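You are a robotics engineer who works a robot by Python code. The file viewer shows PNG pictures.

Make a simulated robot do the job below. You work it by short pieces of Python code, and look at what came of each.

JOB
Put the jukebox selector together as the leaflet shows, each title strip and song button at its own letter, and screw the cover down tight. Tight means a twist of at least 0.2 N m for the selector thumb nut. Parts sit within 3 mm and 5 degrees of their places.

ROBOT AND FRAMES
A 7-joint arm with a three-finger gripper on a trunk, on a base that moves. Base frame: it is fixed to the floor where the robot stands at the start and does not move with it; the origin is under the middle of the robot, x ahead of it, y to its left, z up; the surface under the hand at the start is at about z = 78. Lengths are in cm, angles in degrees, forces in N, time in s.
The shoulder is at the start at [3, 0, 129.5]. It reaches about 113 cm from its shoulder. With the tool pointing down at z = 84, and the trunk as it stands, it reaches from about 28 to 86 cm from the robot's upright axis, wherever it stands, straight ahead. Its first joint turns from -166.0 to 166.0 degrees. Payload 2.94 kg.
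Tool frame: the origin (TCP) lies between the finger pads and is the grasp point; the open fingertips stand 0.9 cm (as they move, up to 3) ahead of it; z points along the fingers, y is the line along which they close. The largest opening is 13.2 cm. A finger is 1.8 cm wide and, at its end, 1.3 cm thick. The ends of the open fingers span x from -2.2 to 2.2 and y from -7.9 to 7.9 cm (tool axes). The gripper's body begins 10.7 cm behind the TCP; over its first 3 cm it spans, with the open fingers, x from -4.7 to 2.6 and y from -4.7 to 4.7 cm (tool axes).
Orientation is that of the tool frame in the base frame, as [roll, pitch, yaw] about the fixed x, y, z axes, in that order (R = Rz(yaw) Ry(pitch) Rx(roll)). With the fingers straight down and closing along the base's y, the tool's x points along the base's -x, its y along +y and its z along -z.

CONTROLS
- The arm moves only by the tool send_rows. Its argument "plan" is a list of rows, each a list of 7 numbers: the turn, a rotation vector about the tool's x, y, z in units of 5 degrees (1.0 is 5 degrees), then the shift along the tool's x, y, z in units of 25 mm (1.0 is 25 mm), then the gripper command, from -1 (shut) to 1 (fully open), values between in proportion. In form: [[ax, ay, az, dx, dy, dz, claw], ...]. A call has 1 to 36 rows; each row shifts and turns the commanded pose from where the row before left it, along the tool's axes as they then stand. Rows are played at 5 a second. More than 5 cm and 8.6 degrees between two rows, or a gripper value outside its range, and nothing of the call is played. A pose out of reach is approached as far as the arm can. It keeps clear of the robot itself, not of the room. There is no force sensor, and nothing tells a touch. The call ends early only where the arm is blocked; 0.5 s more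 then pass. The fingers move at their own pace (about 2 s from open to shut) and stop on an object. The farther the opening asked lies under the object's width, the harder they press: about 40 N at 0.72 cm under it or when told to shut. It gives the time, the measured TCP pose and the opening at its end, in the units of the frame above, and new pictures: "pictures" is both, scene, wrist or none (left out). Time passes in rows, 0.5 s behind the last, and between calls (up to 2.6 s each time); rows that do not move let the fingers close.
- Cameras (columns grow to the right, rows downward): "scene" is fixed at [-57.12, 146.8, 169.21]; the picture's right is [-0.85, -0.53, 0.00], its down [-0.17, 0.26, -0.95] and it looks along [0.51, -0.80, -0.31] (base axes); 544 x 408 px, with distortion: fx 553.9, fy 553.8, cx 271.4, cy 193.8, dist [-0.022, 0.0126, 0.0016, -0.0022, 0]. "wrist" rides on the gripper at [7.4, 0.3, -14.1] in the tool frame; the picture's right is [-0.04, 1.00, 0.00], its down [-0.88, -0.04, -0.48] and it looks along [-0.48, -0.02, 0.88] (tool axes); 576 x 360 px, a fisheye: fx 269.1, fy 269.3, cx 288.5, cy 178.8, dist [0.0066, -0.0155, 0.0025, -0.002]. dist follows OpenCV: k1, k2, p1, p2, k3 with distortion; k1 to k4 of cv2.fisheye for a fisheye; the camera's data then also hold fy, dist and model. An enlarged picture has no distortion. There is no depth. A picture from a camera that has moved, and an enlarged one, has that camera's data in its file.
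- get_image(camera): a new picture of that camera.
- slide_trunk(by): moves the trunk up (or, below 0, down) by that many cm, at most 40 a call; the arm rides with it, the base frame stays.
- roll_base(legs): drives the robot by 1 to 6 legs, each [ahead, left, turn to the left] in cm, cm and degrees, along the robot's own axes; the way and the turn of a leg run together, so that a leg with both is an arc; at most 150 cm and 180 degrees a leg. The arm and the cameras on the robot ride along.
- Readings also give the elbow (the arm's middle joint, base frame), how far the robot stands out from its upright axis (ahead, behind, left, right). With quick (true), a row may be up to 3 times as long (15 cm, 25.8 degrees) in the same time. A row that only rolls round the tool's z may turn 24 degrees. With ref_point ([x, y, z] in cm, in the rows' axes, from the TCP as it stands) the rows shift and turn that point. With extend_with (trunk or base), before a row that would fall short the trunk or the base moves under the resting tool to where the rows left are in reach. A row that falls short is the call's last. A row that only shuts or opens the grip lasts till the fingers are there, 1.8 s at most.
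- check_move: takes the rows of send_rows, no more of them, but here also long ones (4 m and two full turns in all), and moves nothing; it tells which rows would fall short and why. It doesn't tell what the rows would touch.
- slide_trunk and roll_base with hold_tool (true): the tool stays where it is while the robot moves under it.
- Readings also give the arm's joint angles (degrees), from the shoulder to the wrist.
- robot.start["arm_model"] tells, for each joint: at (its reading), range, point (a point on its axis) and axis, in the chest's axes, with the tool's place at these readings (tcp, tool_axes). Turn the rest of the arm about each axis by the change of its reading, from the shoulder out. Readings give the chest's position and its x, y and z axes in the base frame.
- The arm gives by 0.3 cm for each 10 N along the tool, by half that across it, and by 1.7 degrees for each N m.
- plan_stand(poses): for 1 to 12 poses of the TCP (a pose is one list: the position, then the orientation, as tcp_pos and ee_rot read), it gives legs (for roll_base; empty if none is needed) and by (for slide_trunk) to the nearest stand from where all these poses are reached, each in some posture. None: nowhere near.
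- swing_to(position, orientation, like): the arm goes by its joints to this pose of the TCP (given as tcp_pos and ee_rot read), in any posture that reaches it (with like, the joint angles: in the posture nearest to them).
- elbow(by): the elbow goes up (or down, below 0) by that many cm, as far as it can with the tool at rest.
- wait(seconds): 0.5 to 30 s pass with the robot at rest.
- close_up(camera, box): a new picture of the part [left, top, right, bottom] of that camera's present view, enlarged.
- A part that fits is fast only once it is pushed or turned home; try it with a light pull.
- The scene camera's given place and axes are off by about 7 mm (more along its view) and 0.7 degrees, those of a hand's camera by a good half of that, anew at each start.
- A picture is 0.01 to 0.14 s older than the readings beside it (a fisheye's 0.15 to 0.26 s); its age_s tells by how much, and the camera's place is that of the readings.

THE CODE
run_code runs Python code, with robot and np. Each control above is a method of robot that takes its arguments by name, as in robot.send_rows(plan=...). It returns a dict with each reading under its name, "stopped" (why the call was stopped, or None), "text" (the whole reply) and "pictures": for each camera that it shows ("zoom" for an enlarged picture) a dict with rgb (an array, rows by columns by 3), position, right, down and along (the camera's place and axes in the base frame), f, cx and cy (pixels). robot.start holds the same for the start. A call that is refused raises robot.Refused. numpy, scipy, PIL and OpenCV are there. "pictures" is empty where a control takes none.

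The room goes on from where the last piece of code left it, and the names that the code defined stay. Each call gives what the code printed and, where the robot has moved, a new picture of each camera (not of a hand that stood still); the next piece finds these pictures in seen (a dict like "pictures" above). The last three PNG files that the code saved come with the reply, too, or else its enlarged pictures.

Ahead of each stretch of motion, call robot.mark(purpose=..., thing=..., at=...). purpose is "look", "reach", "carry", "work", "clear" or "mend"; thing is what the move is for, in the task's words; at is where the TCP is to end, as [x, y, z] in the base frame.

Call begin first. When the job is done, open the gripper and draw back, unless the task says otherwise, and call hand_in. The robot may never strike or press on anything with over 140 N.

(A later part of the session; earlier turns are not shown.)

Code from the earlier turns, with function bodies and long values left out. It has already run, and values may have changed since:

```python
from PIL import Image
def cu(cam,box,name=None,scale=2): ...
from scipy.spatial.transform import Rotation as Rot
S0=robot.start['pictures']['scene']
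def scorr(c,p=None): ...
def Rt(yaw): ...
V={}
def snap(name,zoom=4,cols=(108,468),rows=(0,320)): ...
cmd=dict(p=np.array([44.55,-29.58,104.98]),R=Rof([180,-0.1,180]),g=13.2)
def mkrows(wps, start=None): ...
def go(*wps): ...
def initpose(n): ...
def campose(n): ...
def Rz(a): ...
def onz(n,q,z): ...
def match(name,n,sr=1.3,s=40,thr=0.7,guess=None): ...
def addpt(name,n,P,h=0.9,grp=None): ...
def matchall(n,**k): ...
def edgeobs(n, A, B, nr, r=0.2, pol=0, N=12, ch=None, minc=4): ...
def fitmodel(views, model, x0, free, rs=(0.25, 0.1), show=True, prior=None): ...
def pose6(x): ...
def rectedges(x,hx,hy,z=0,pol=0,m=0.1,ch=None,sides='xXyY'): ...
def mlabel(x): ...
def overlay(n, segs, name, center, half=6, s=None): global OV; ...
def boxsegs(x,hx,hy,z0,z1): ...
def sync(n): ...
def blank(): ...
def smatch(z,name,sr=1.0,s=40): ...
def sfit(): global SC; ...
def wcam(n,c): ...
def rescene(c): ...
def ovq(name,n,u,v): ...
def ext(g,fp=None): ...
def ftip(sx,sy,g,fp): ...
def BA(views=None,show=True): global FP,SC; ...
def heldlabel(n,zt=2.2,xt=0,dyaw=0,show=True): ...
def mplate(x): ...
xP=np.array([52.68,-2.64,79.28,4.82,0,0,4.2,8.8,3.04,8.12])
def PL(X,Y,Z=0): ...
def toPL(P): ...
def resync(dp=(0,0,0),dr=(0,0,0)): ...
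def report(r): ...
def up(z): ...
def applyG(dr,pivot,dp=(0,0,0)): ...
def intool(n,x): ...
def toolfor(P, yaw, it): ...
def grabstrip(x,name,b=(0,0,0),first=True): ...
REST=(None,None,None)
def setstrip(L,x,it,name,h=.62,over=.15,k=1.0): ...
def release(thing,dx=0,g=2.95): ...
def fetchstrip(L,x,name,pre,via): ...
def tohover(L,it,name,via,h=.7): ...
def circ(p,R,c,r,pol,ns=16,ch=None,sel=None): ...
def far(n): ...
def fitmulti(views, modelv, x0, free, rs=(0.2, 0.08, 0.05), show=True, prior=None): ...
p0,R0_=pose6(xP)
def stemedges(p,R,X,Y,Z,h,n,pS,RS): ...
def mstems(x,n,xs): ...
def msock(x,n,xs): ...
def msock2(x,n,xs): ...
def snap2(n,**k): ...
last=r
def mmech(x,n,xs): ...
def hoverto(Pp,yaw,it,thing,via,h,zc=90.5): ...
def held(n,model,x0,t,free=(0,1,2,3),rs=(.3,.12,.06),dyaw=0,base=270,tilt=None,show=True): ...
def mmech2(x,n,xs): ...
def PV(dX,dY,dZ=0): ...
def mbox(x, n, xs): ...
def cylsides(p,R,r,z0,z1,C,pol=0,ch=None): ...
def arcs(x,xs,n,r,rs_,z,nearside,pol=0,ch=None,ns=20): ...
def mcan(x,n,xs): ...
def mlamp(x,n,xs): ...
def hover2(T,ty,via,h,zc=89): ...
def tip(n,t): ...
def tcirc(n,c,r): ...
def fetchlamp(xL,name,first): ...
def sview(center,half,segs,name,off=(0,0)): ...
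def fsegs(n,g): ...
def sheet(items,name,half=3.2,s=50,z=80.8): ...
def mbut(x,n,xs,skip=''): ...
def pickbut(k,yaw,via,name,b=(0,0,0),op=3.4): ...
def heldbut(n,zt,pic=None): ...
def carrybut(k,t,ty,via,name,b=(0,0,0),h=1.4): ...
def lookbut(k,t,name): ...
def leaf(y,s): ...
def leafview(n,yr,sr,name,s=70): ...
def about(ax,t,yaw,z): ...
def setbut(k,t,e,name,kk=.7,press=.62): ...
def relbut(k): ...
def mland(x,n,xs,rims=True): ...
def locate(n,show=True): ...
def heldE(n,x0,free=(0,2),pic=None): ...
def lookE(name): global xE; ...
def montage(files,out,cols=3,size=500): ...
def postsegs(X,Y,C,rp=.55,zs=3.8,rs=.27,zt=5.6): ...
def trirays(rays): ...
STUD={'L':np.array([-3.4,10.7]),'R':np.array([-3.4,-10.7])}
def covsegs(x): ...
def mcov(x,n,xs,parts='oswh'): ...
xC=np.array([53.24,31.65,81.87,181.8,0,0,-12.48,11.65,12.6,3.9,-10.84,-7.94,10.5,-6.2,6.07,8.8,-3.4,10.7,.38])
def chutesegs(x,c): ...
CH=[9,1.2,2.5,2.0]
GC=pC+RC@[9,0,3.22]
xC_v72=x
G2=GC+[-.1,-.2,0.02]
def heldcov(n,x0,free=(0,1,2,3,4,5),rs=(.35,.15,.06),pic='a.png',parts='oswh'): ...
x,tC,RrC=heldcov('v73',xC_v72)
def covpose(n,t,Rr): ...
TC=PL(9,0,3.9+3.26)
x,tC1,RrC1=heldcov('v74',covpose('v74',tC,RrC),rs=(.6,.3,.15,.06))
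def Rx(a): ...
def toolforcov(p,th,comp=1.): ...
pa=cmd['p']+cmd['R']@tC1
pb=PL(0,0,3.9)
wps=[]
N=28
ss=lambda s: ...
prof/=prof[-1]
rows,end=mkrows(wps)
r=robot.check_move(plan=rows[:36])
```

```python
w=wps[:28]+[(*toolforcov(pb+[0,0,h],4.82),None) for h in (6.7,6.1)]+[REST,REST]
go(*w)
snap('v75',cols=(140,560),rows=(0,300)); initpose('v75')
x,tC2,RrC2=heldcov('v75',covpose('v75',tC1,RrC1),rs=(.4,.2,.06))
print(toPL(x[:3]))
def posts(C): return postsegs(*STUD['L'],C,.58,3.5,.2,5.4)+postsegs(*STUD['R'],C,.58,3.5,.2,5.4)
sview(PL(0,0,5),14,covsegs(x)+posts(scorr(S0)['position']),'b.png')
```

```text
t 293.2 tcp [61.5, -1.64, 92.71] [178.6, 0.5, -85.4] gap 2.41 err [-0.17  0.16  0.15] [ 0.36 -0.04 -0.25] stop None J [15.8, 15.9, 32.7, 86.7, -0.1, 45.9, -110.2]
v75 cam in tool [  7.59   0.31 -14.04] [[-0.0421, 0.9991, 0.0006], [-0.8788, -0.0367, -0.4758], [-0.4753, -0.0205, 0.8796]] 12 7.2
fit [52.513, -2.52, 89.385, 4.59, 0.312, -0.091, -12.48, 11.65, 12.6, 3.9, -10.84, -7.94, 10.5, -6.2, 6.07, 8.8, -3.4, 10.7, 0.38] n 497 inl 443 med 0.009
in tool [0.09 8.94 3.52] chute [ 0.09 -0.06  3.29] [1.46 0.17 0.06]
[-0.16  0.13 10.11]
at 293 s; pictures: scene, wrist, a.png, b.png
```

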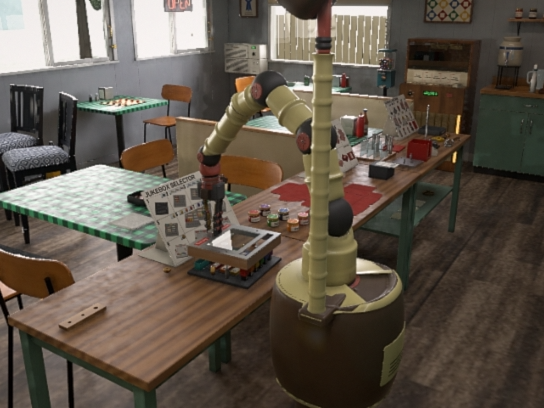

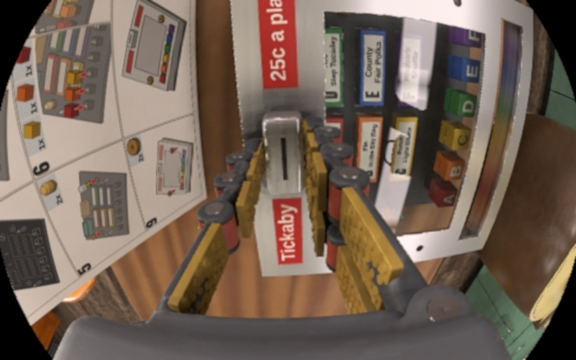

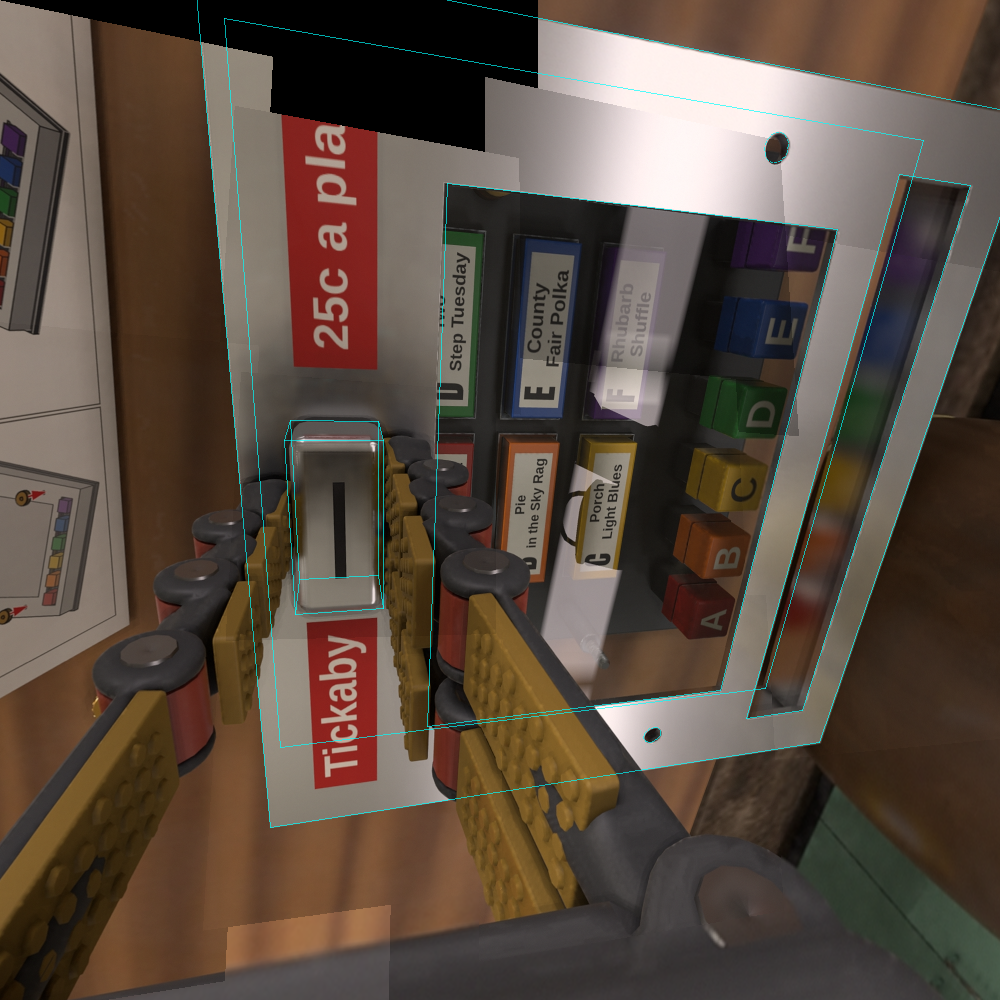

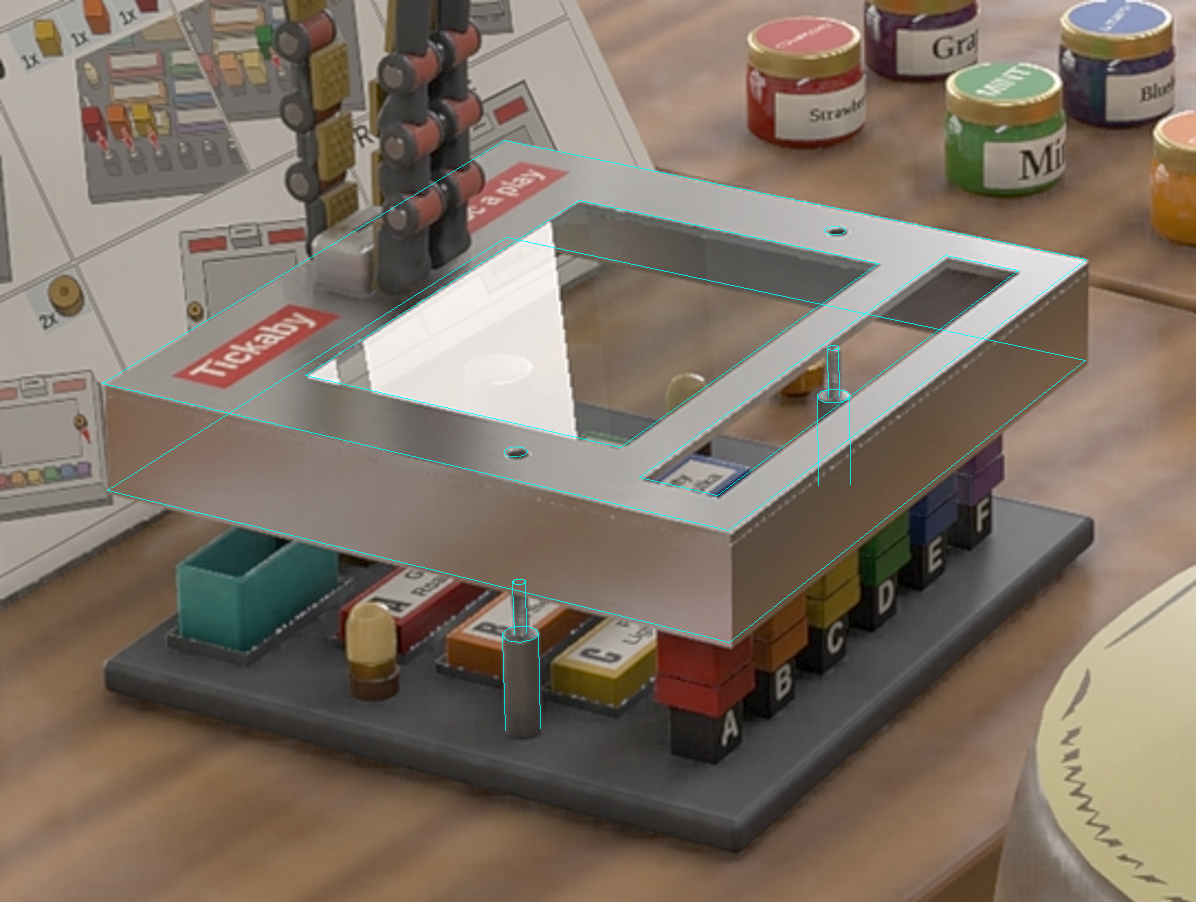

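```python
def visible(P,C,xc,m=.35):
    p,R=pose6(xc); c=R.T@(C-p); q=R.T@(P-p)
    if q[2]>0: return True
    for z in (0,-.4):
        if q[2]>z: continue
        h=c+(q-c)*(z-c[2])/(q[2]-c[2])
        inwin=xc[13]+m<h[0]<xc[14]-m and abs(h[1])<xc[15]-m
        inslot=xc[10]+.1<h[0]<xc[11]-.1 and abs(h[1])<xc[12]-.1
        if not(inwin or inslot): return False
    return True
def split(E,L=1.5):
    out=[]
    for e in E:
        k=max(1,int(np.ceil(np.linalg.norm(e[1]-e[0])/L-.01)))
        for i in range(k): out.append((e[0]+(e[1]-e[0])*i/k,e[0]+(e[1]-e[0])*(i+1)/k,*e[2:]))
    return out
def locate2(n,xc,pic='b.png',free=(0,1,2,3)):
    C=campose(n)[0]; Es=split(mland(xP[:6],n,xP[:6])); keep=[i for i,e in enumerate(Es) if visible(e[0],C,xc) and visible(e[1],C,xc)]
    Ek=[Es[i] for i in keep]; pS,RS=pose6(xP)
    def m(x,n,xs):
        p,R=pose6(x); G=R@RS.T
        return [(p+G@(e[0]-pS),p+G@(e[1]-pS),G@e[2],*e[3:]) for e in Ek]
    x=fitmulti([n],m,xP[:6].copy(),[0,1],rs=(.3,.15),show=False,prior={0:.2,1:.2})
    x=fitmulti([n],m,x,list(free),rs=(.15,.08,.05))
    if pic: overlay(n,m(x,n,x),pic,PL(-3,0,2),11)
    p,R=pose6(x); pc,Rc=pose6(xc)
    off={k:R.T@(pc+Rc@[*STUD[k],0]-p)-[*STUD[k],3.9] for k in 'LR'}
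    print('holes-studs',off,'rot',Rot.from_matrix(R.T@Rc).as_rotvec(degrees=True))
    G=RS@R.T; v=V[n]; v['p']=pS+G@(v['p']-p); v['R']=G@v['R']
    print('tcp - cmd',v['p']-cmd['p'],Rot.from_matrix(v['R']@cmd['R'].T).as_rotvec(degrees=True))
    return off,Rot.from_matrix(R.T@Rc).as_rotvec(degrees=True)
xc75=x.copy(); print({k:toPL(pose6(x)[0]+pose6(x)[1]@[*STUD[k],0])-[*STUD[k],3.9] for k in 'LR'})
off,rot=locate2('v75',xc75)
```

```text
{'L': array([-0.11,  0.15,  6.26]), 'R': array([-0.2 ,  0.15,  6.14])}
fit [52.594, -2.44, 79.277, 4.847, 0.0, 0.0] n 265 inl 253 med 0.006
holes-studs {'L': array([-0.04, -0.06,  6.26]), 'R': array([-0.14, -0.06,  6.14])} rot [ 0.31 -0.09 -0.26]
tcp - cmd [-0.08 -0.14  0.13] [ 0.35 -0.07 -0.23]
at 293 s; pictures: b.png
```

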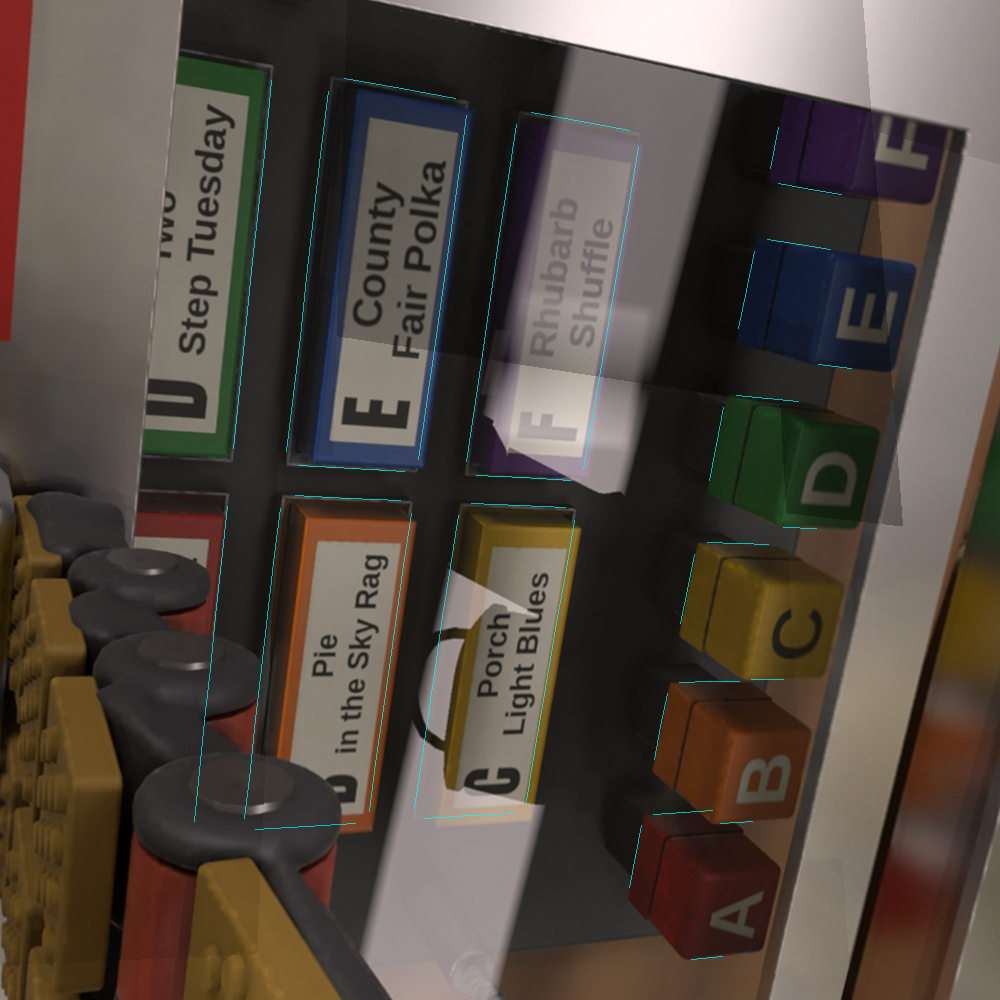

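```python
def covmove(dp,dr=(0,0,0)):
    # shift the held cover by dp (plate axes) and turn it by dr (deg, plate axes) about the middle between its holes
    piv=cmd['p']+cmd['R']@(tC2+RrC2@[-3.4,0,0]); G=Rot.from_rotvec(R0_@np.array(dr,float),degrees=True).as_matrix()
    return piv+G@(cmd['p']-piv)+PV(*dp), G@cmd['R']
P,R=covmove((.06,.03,0),(-.2,.06,.2))
go((P-[0,0,.7],R,None),(P-[0,0,2.9],None,None,1.1),(P-[0,0,3.5],None,None),(P-[0,0,3.85],None,None),REST,REST)
def lookcov(n,free=(0,1,2,3)):
    global tC2,RrC2
    snap(n,cols=(140,560),rows=(0,300)); initpose(n)
    x,tC2,RrC2=heldcov(n,covpose(n,tC2,RrC2),rs=(.3,.15,.06),pic=None)
    print('by readings',{k:toPL(pose6(x)[0]+pose6(x)[1]@[*STUD[k],0])-[*STUD[k],3.9] for k in 'LR'})
    off,rot=locate2(n,x,None,free); x=covpose(n,tC2,RrC2); p,R=pose6(x); C=campose(n)[0]
    for k in 'LR': overlay(n,covsegs(x)+circ(PL(*STUD[k],5.4),R0_,(0,0,0),.2,0,16),'t_%s.png'%k,p+R@[*STUD[k],0],1.6)
    montage(['t_L.png','t_R.png'],'a.png',2,600)
    overlay(n,covsegs(x)+mland(xP,n,xP),'c.png',p+R@[-3,0,0],14)
    sview(PL(-3,2,3),11,covsegs(x)+posts(scorr(S0)['position']),'b.png')
    return off,rot
off,rot=lookcov('v76')
```

```text
t 294.7 tcp [61.69, -1.62, 88.77] [178.4, -0.1, -85.1] gap 2.41 err [-0.03  0.09  0.07] [-0.05  0.07 -0.15] stop None J [15.3, 18.6, 34.4, 86.1, -0.8, 42.0, -109.6]
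v76 cam in tool [  7.39   0.32 -14.03] [[-0.0412, 0.9992, 0.0011], [-0.8785, -0.0357, -0.4765], [-0.476, -0.0206, 0.8792]] 12 9.6
fit [52.686, -2.48, 85.474, 4.918, -0.278, 0.095, -12.48, 11.65, 12.6, 3.9, -10.84, -7.94, 10.5, -6.2, 6.07, 8.8, -3.4, 10.7, 0.38] n 490 inl 438 med 0.008
in tool [0.08 8.94 3.52] chute [ 0.09 -0.06  3.29] [1.46 0.19 0.06]
by readings {'L': array([0.  , 0.15, 2.25]), 'R': array([0.04, 0.15, 2.35])}
fit [52.663, -2.674, 79.351, 4.849, 0.0, 0.0] n 295 inl 285 med 0.007
holes-studs {'L': array([0.03, 0.19, 2.18]), 'R': array([0.05, 0.19, 2.28])} rot [-0.28  0.09  0.07]
tcp - cmd [-0.03  0.13 -0.02] [-0.04  0.02 -0.1 ]
at 295 s; pictures: scene, wrist, a.png, c.png, b.png
```

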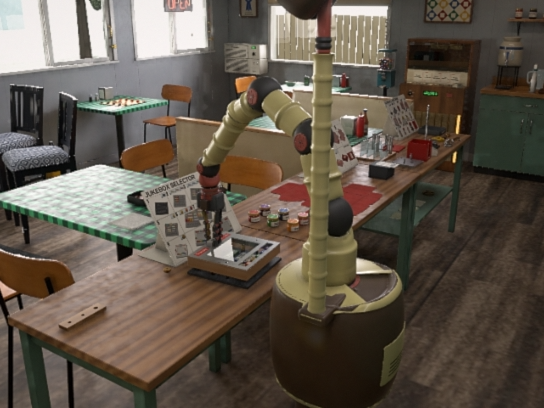

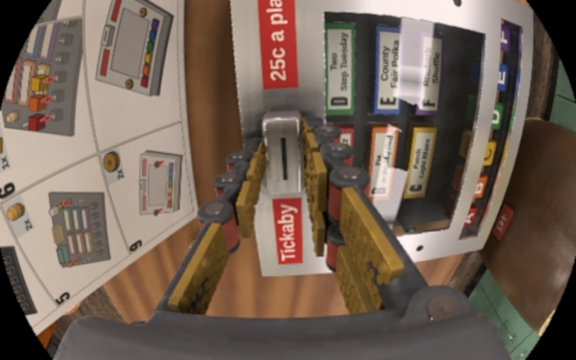

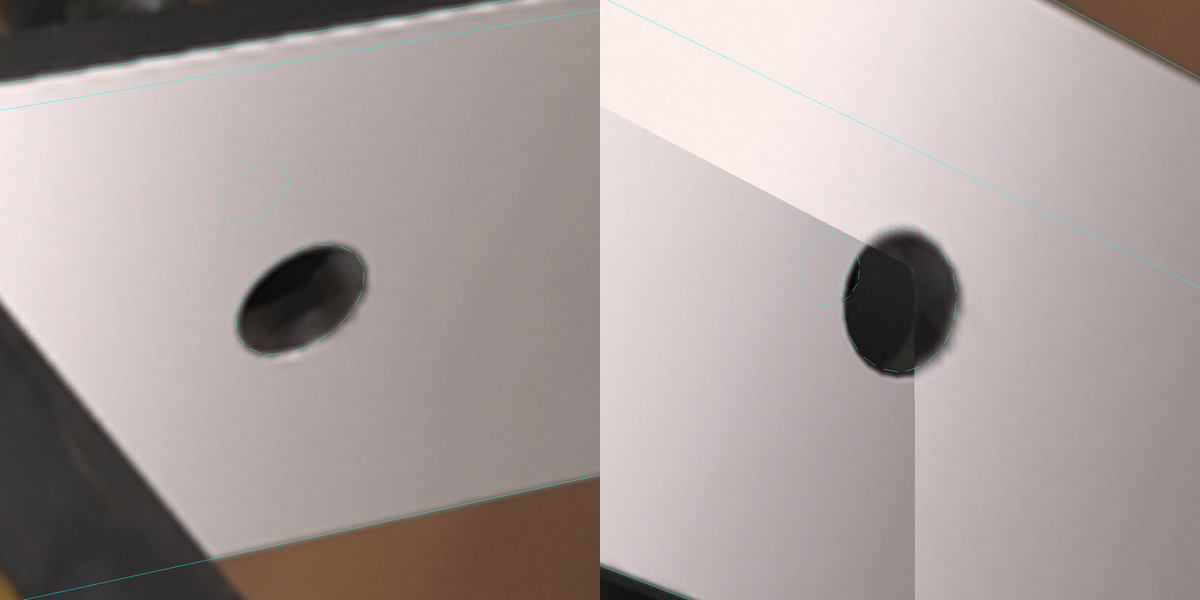

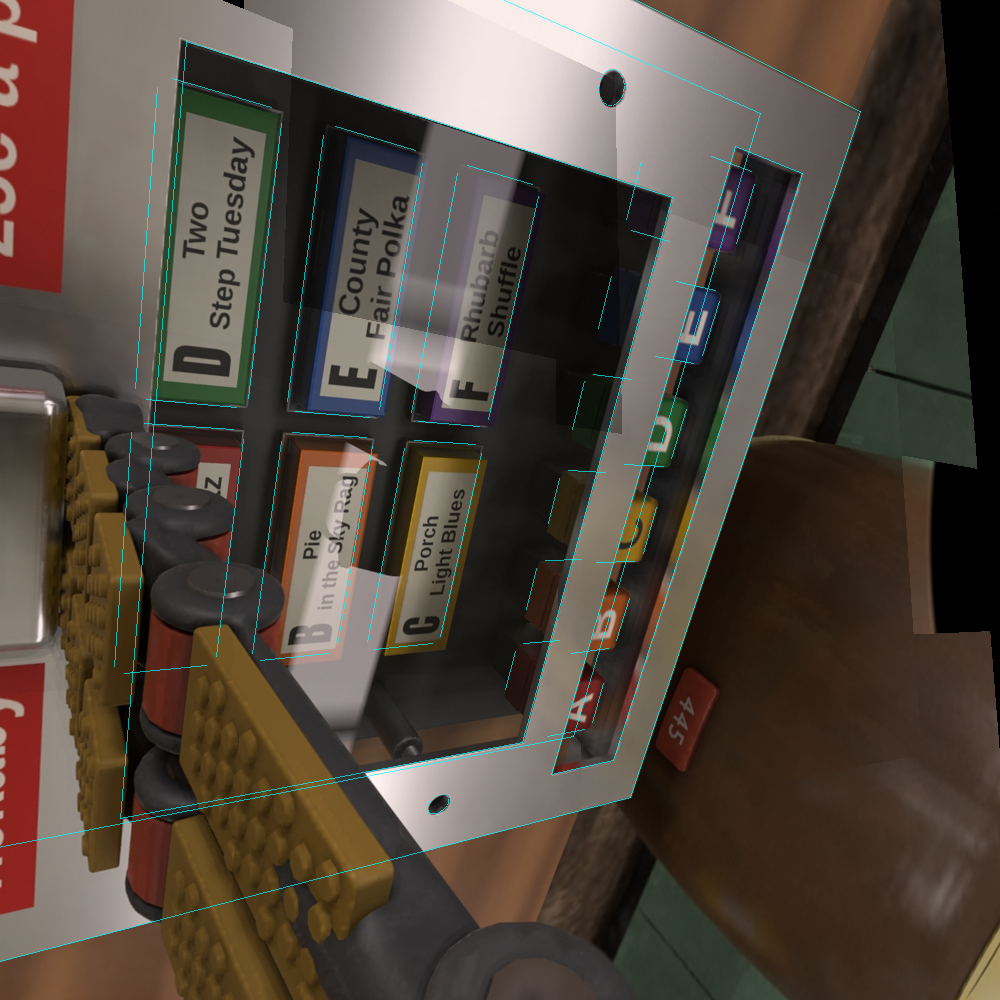

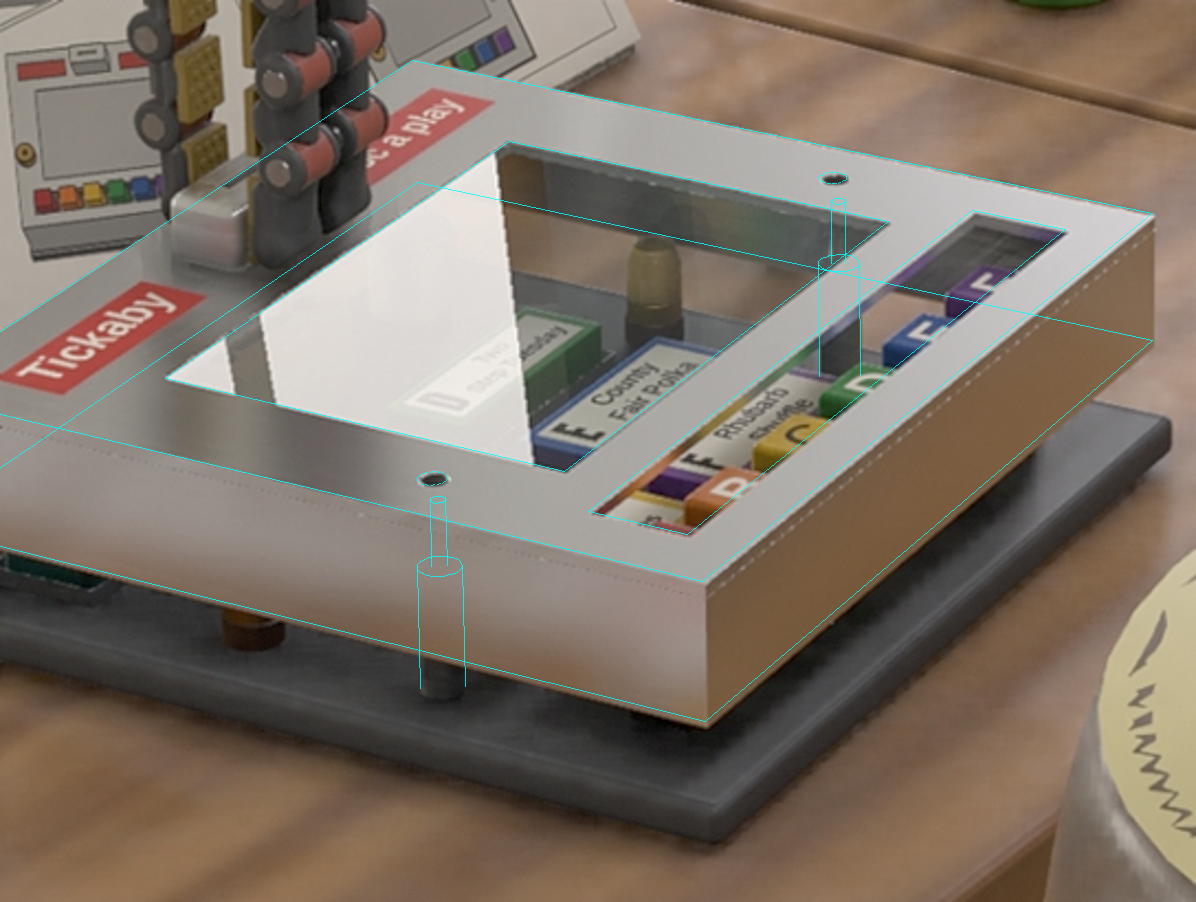

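```python
P,R=covmove((-.03,-.16,0),(.15,-.03,-.03))
go((P-[0,0,.08],R,None),(P-[0,0,1.15],None,None,.18),REST,REST)
off,rot=lookcov('v77')
```

```text
t 296.7 tcp [61.55, -1.65, 87.66] [178.5, 0.0, -85.1] gap 2.41 err [-0.16  0.23  0.1 ] [-0.09 -0.01 -0.12] stop None J [15.5, 19.3, 34.9, 86.0, -0.8, 40.8, -109.7]
v77 cam in tool [  7.53   0.3  -13.99] [[-0.0436, 0.999, 0.0022], [-0.8793, -0.0373, -0.4748], [-0.4743, -0.0227, 0.8801]] 12 9.4
fit [52.599, -2.581, 84.308, 4.825, -0.225, -0.006, -12.48, 11.65, 12.6, 3.9, -10.84, -7.94, 10.5, -6.2, 6.07, 8.8, -3.4, 10.7, 0.38] n 480 inl 440 med 0.011
in tool [0.09 8.93 3.52] chute [ 0.1  -0.07  3.3 ] [1.42 0.17 0.08]
by readings {'L': array([-0.08,  0.07,  1.09]), 'R': array([-0.07,  0.07,  1.17])}
fit [52.609, -2.579, 79.306, 4.748, 0.0, 0.0] n 300 inl 265 med 0.004
holes-studs {'L': array([-0.02, -0.01,  1.06]), 'R': array([ 0.  , -0.01,  1.14])} rot [-0.22 -0.    0.08]
tcp - cmd [-0.07  0.11  0.02] [-0.13 -0.09 -0.04]
at 297 s; pictures: scene, wrist, a.png, c.png, b.png
```

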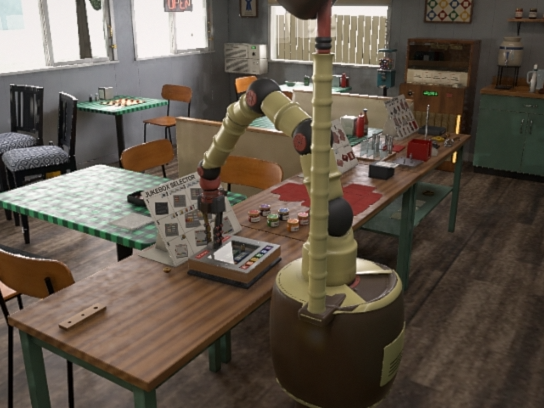

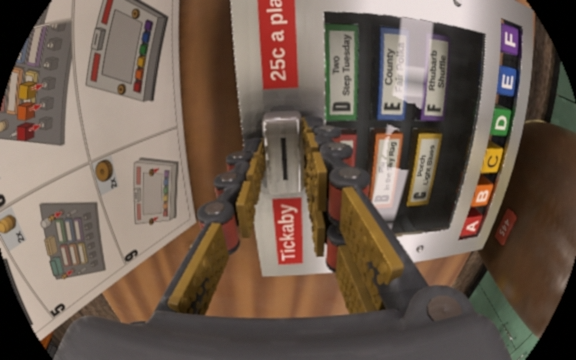

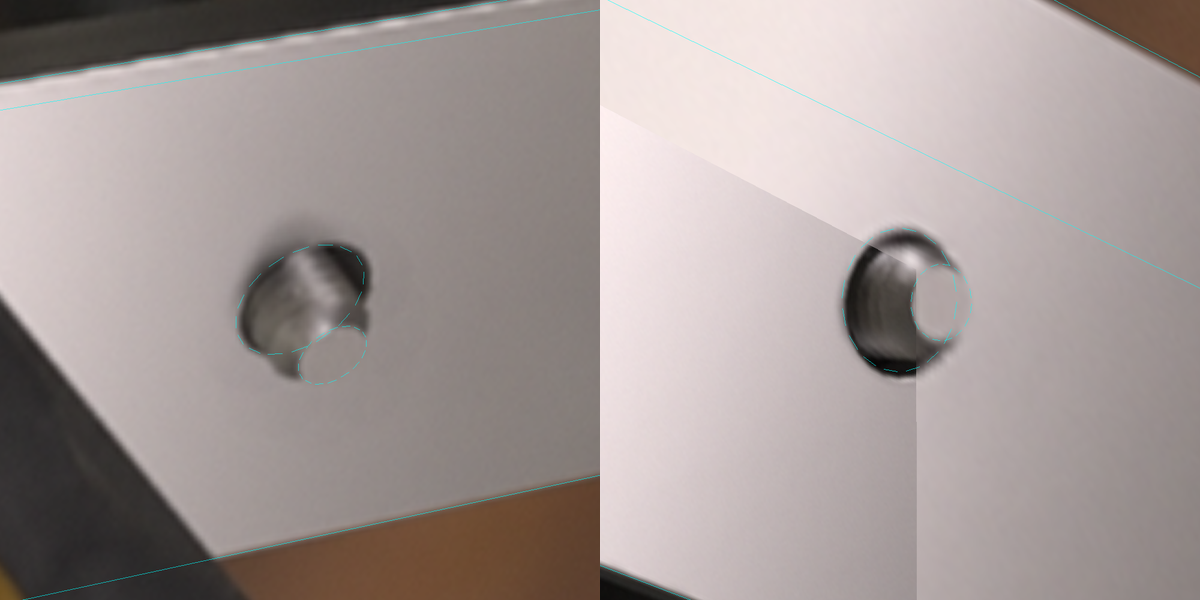

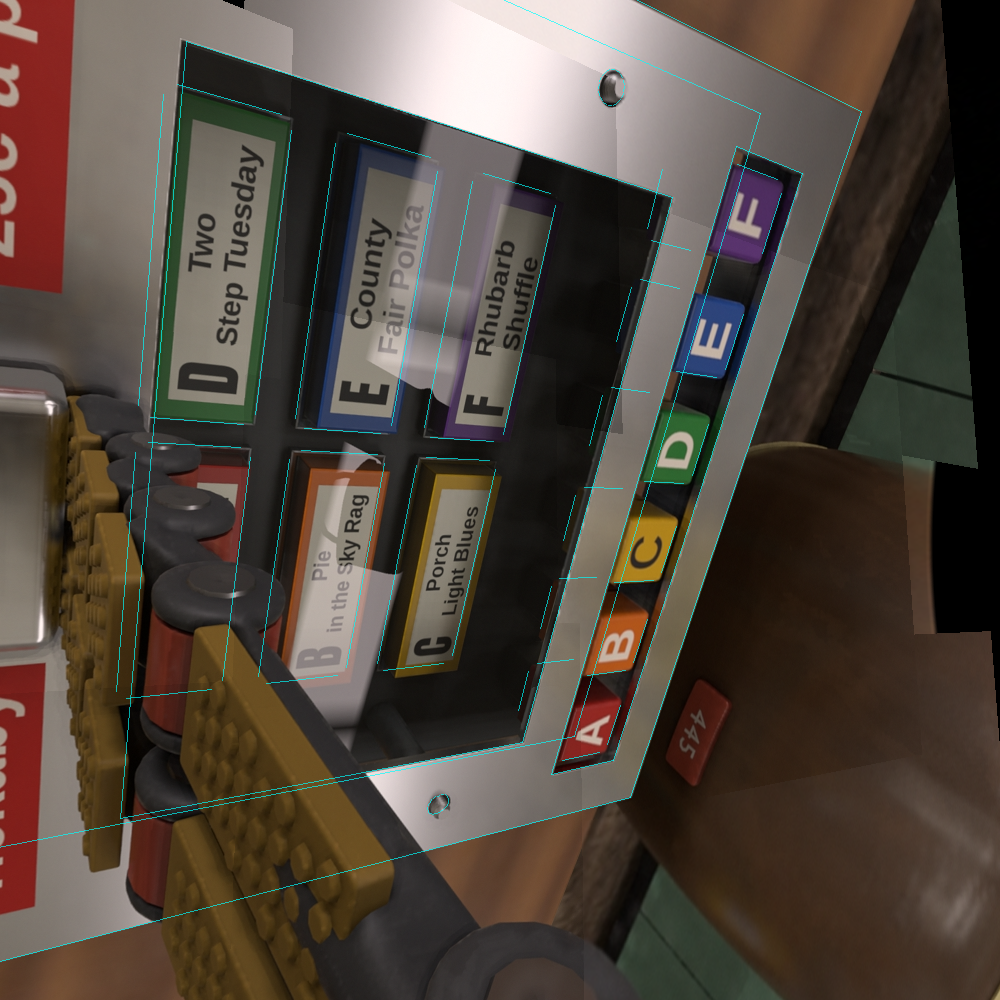

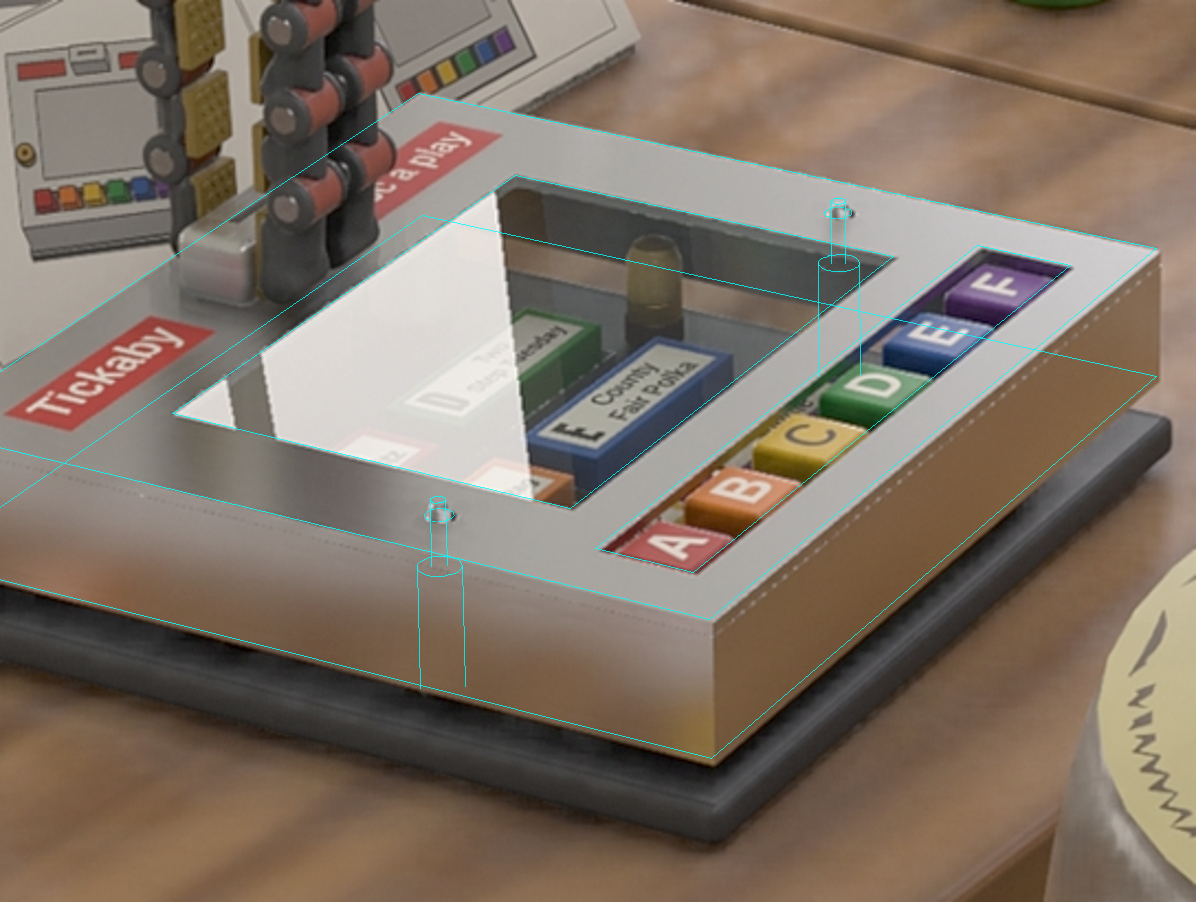

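```python
go((cmd['p']-[0,0,1.22],None,None,.3),REST)
off,rot=lookcov('v78')
```

```text
t 297.9 tcp [61.71, -1.6, 86.54] [178.4, 0.1, -84.9] gap 2.41 err [0.   0.28 0.2 ] [-0.    0.1   0.08] stop None J [15.4, 20.4, 35.2, 85.3, -0.7, 40.2, -109.8]
v78 cam in tool [  7.55   0.3  -14.12] [[-0.0459, 0.9989, 0.0002], [-0.8794, -0.0403, -0.4744], [-0.4739, -0.022, 0.8803]] 12 7.9
fit [52.739, -2.564, 83.28, 5.01, -0.138, 0.139, -12.48, 11.65, 12.6, 3.9, -10.84, -7.94, 10.5, -6.2, 6.07, 8.8, -3.4, 10.7, 0.38] n 457 inl 394 med 0.008
in tool [0.09 8.94 3.52] chute [ 0.09 -0.06  3.29] [1.44 0.18 0.04]
by readings {'L': array([0.03, 0.06, 0.08]), 'R': array([0.1 , 0.06, 0.14])}
fit [52.748, -2.643, 79.212, 4.924, 0.0, 0.0] n 342 inl 255 med 0.009
holes-studs {'L': array([-0.02,  0.07,  0.15]), 'R': array([0.01, 0.07, 0.2 ])} rot [-0.14  0.14  0.08]
tcp - cmd [-0.04  0.18  0.28] [-0.06  0.07 -0.08]
at 298 s; pictures: scene, wrist, a.png, c.png, b.png
```

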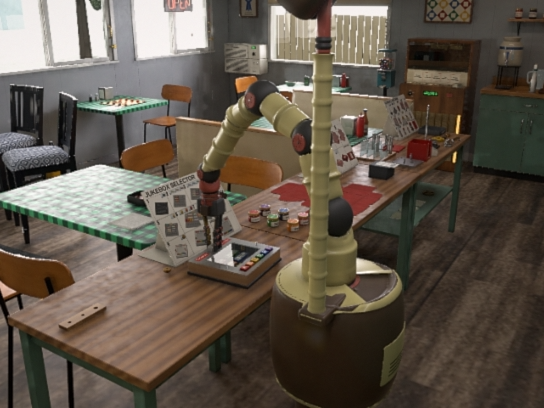

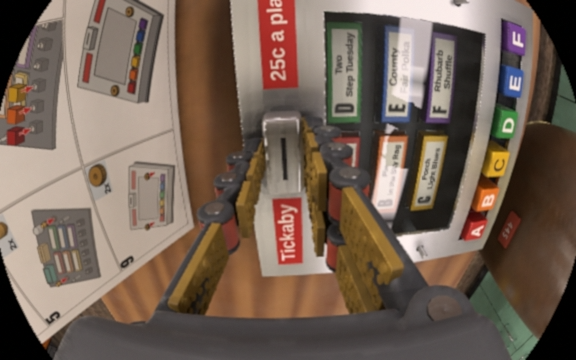

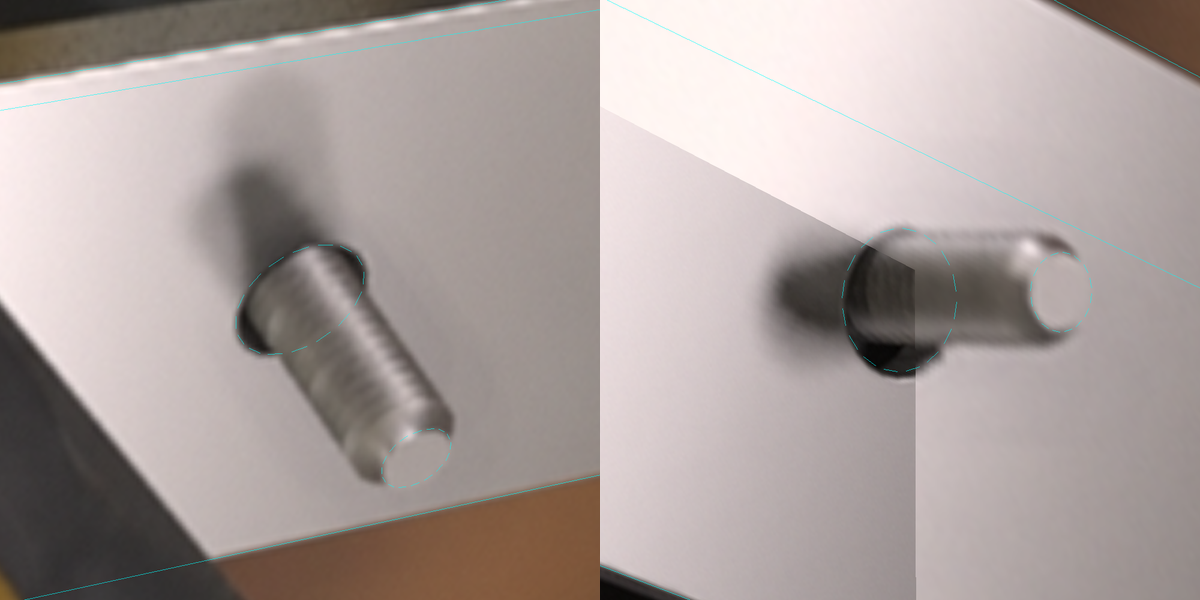

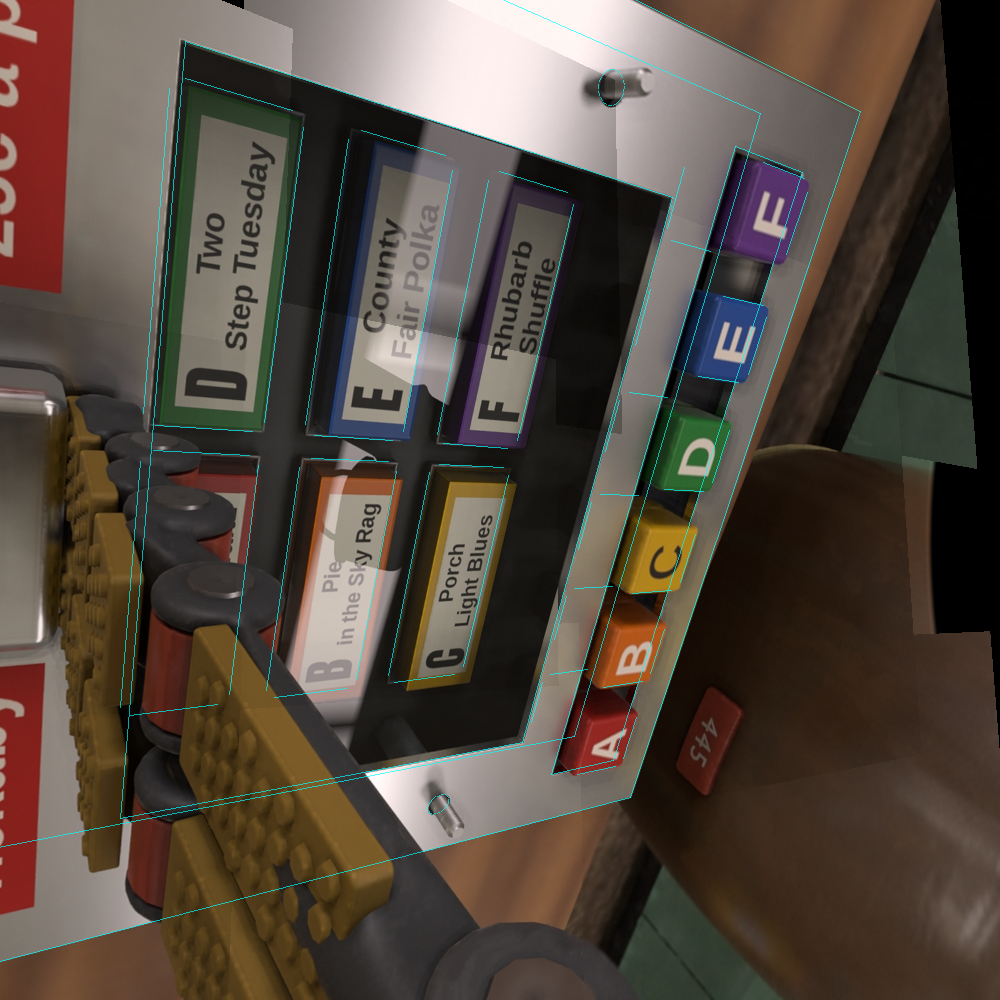

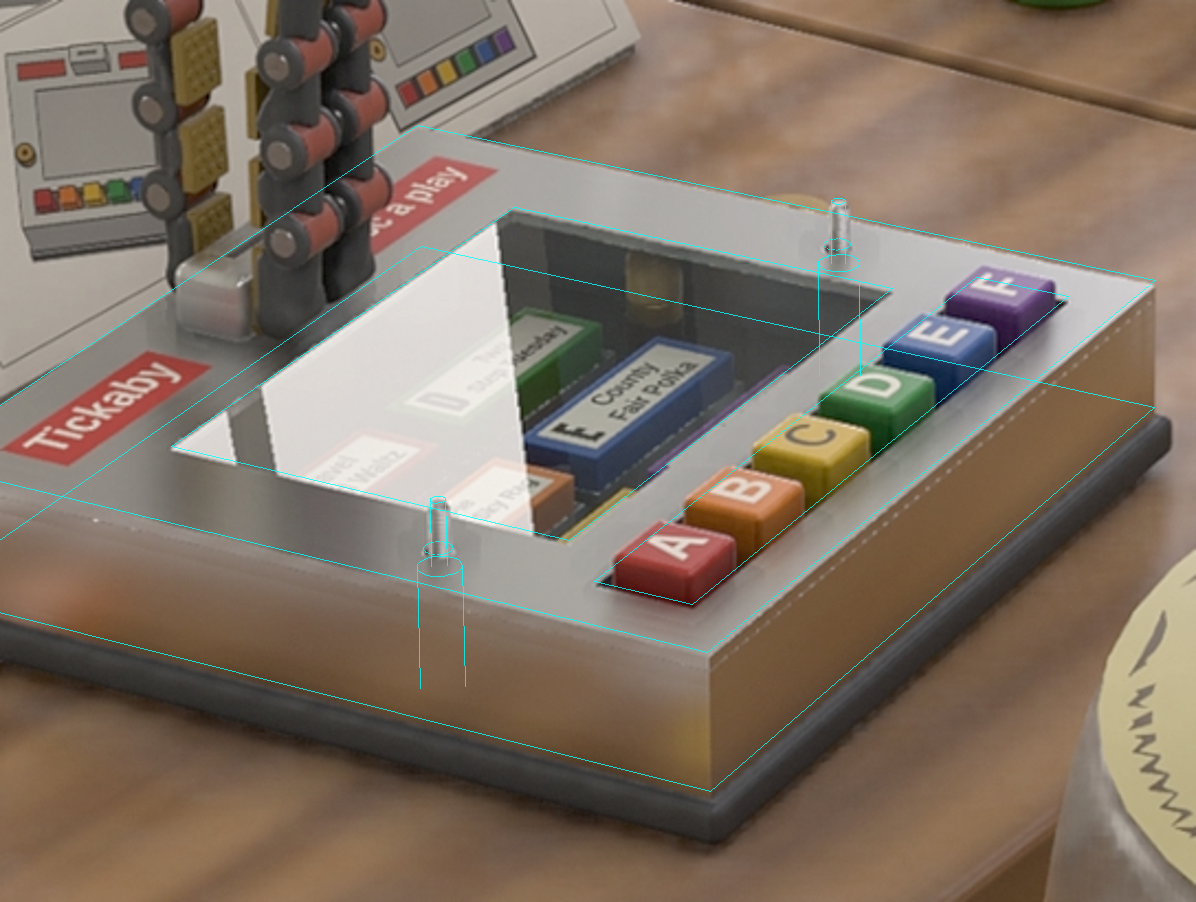

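```python
def nutsegs(x,C):
    # x: top centre xyz, yaw, roll, pitch, r, disc thickness, boss r, total height, hole r
    p,R=pose6(x)
    return circ(p,R,(0,0,0),x[6],0,32)+circ(p,R,(0,0,-x[7]),x[6],0,32)+circ(p,R,(0,0,0),x[10],0,16)+cylsides(p,R,x[6],0,-x[7],C)+cylsides(p,R,x[8],-x[7],-x[9],C)+circ(p,R,(0,0,-x[9]),x[8],0,16)
N1=np.array([57.75,-22.2,79.45,0,0,0,1.2,1.0,.6,1.5,.3]); N2=N1.copy(); N2[:2]=[71.2,13.9]
fs=[]
for n,x in [('v0',N1),('v9',N1),('v46',N1),('v18',N1),('v26',N2),('v35',N2),('v31',N2),('v72',N2),('v25',N2)]:
    overlay(n,nutsegs(x,campose(n)[0]),'t_%s.png'%n,x[:3]-[0,0,.5],2.2); fs.append('t_%s.png'%n)
montage(fs,'a.png',3,500)
sview(N2[:3]-[0,0,.5],1.6,nutsegs(N2,scorr(S0)['position']),'b.png')
z=cu('wrist',[60,140,140,210]); Image.fromarray(z['rgb']).save('c.png')
```

```text
at 298 s; pictures: a.png, b.png, c.png
```

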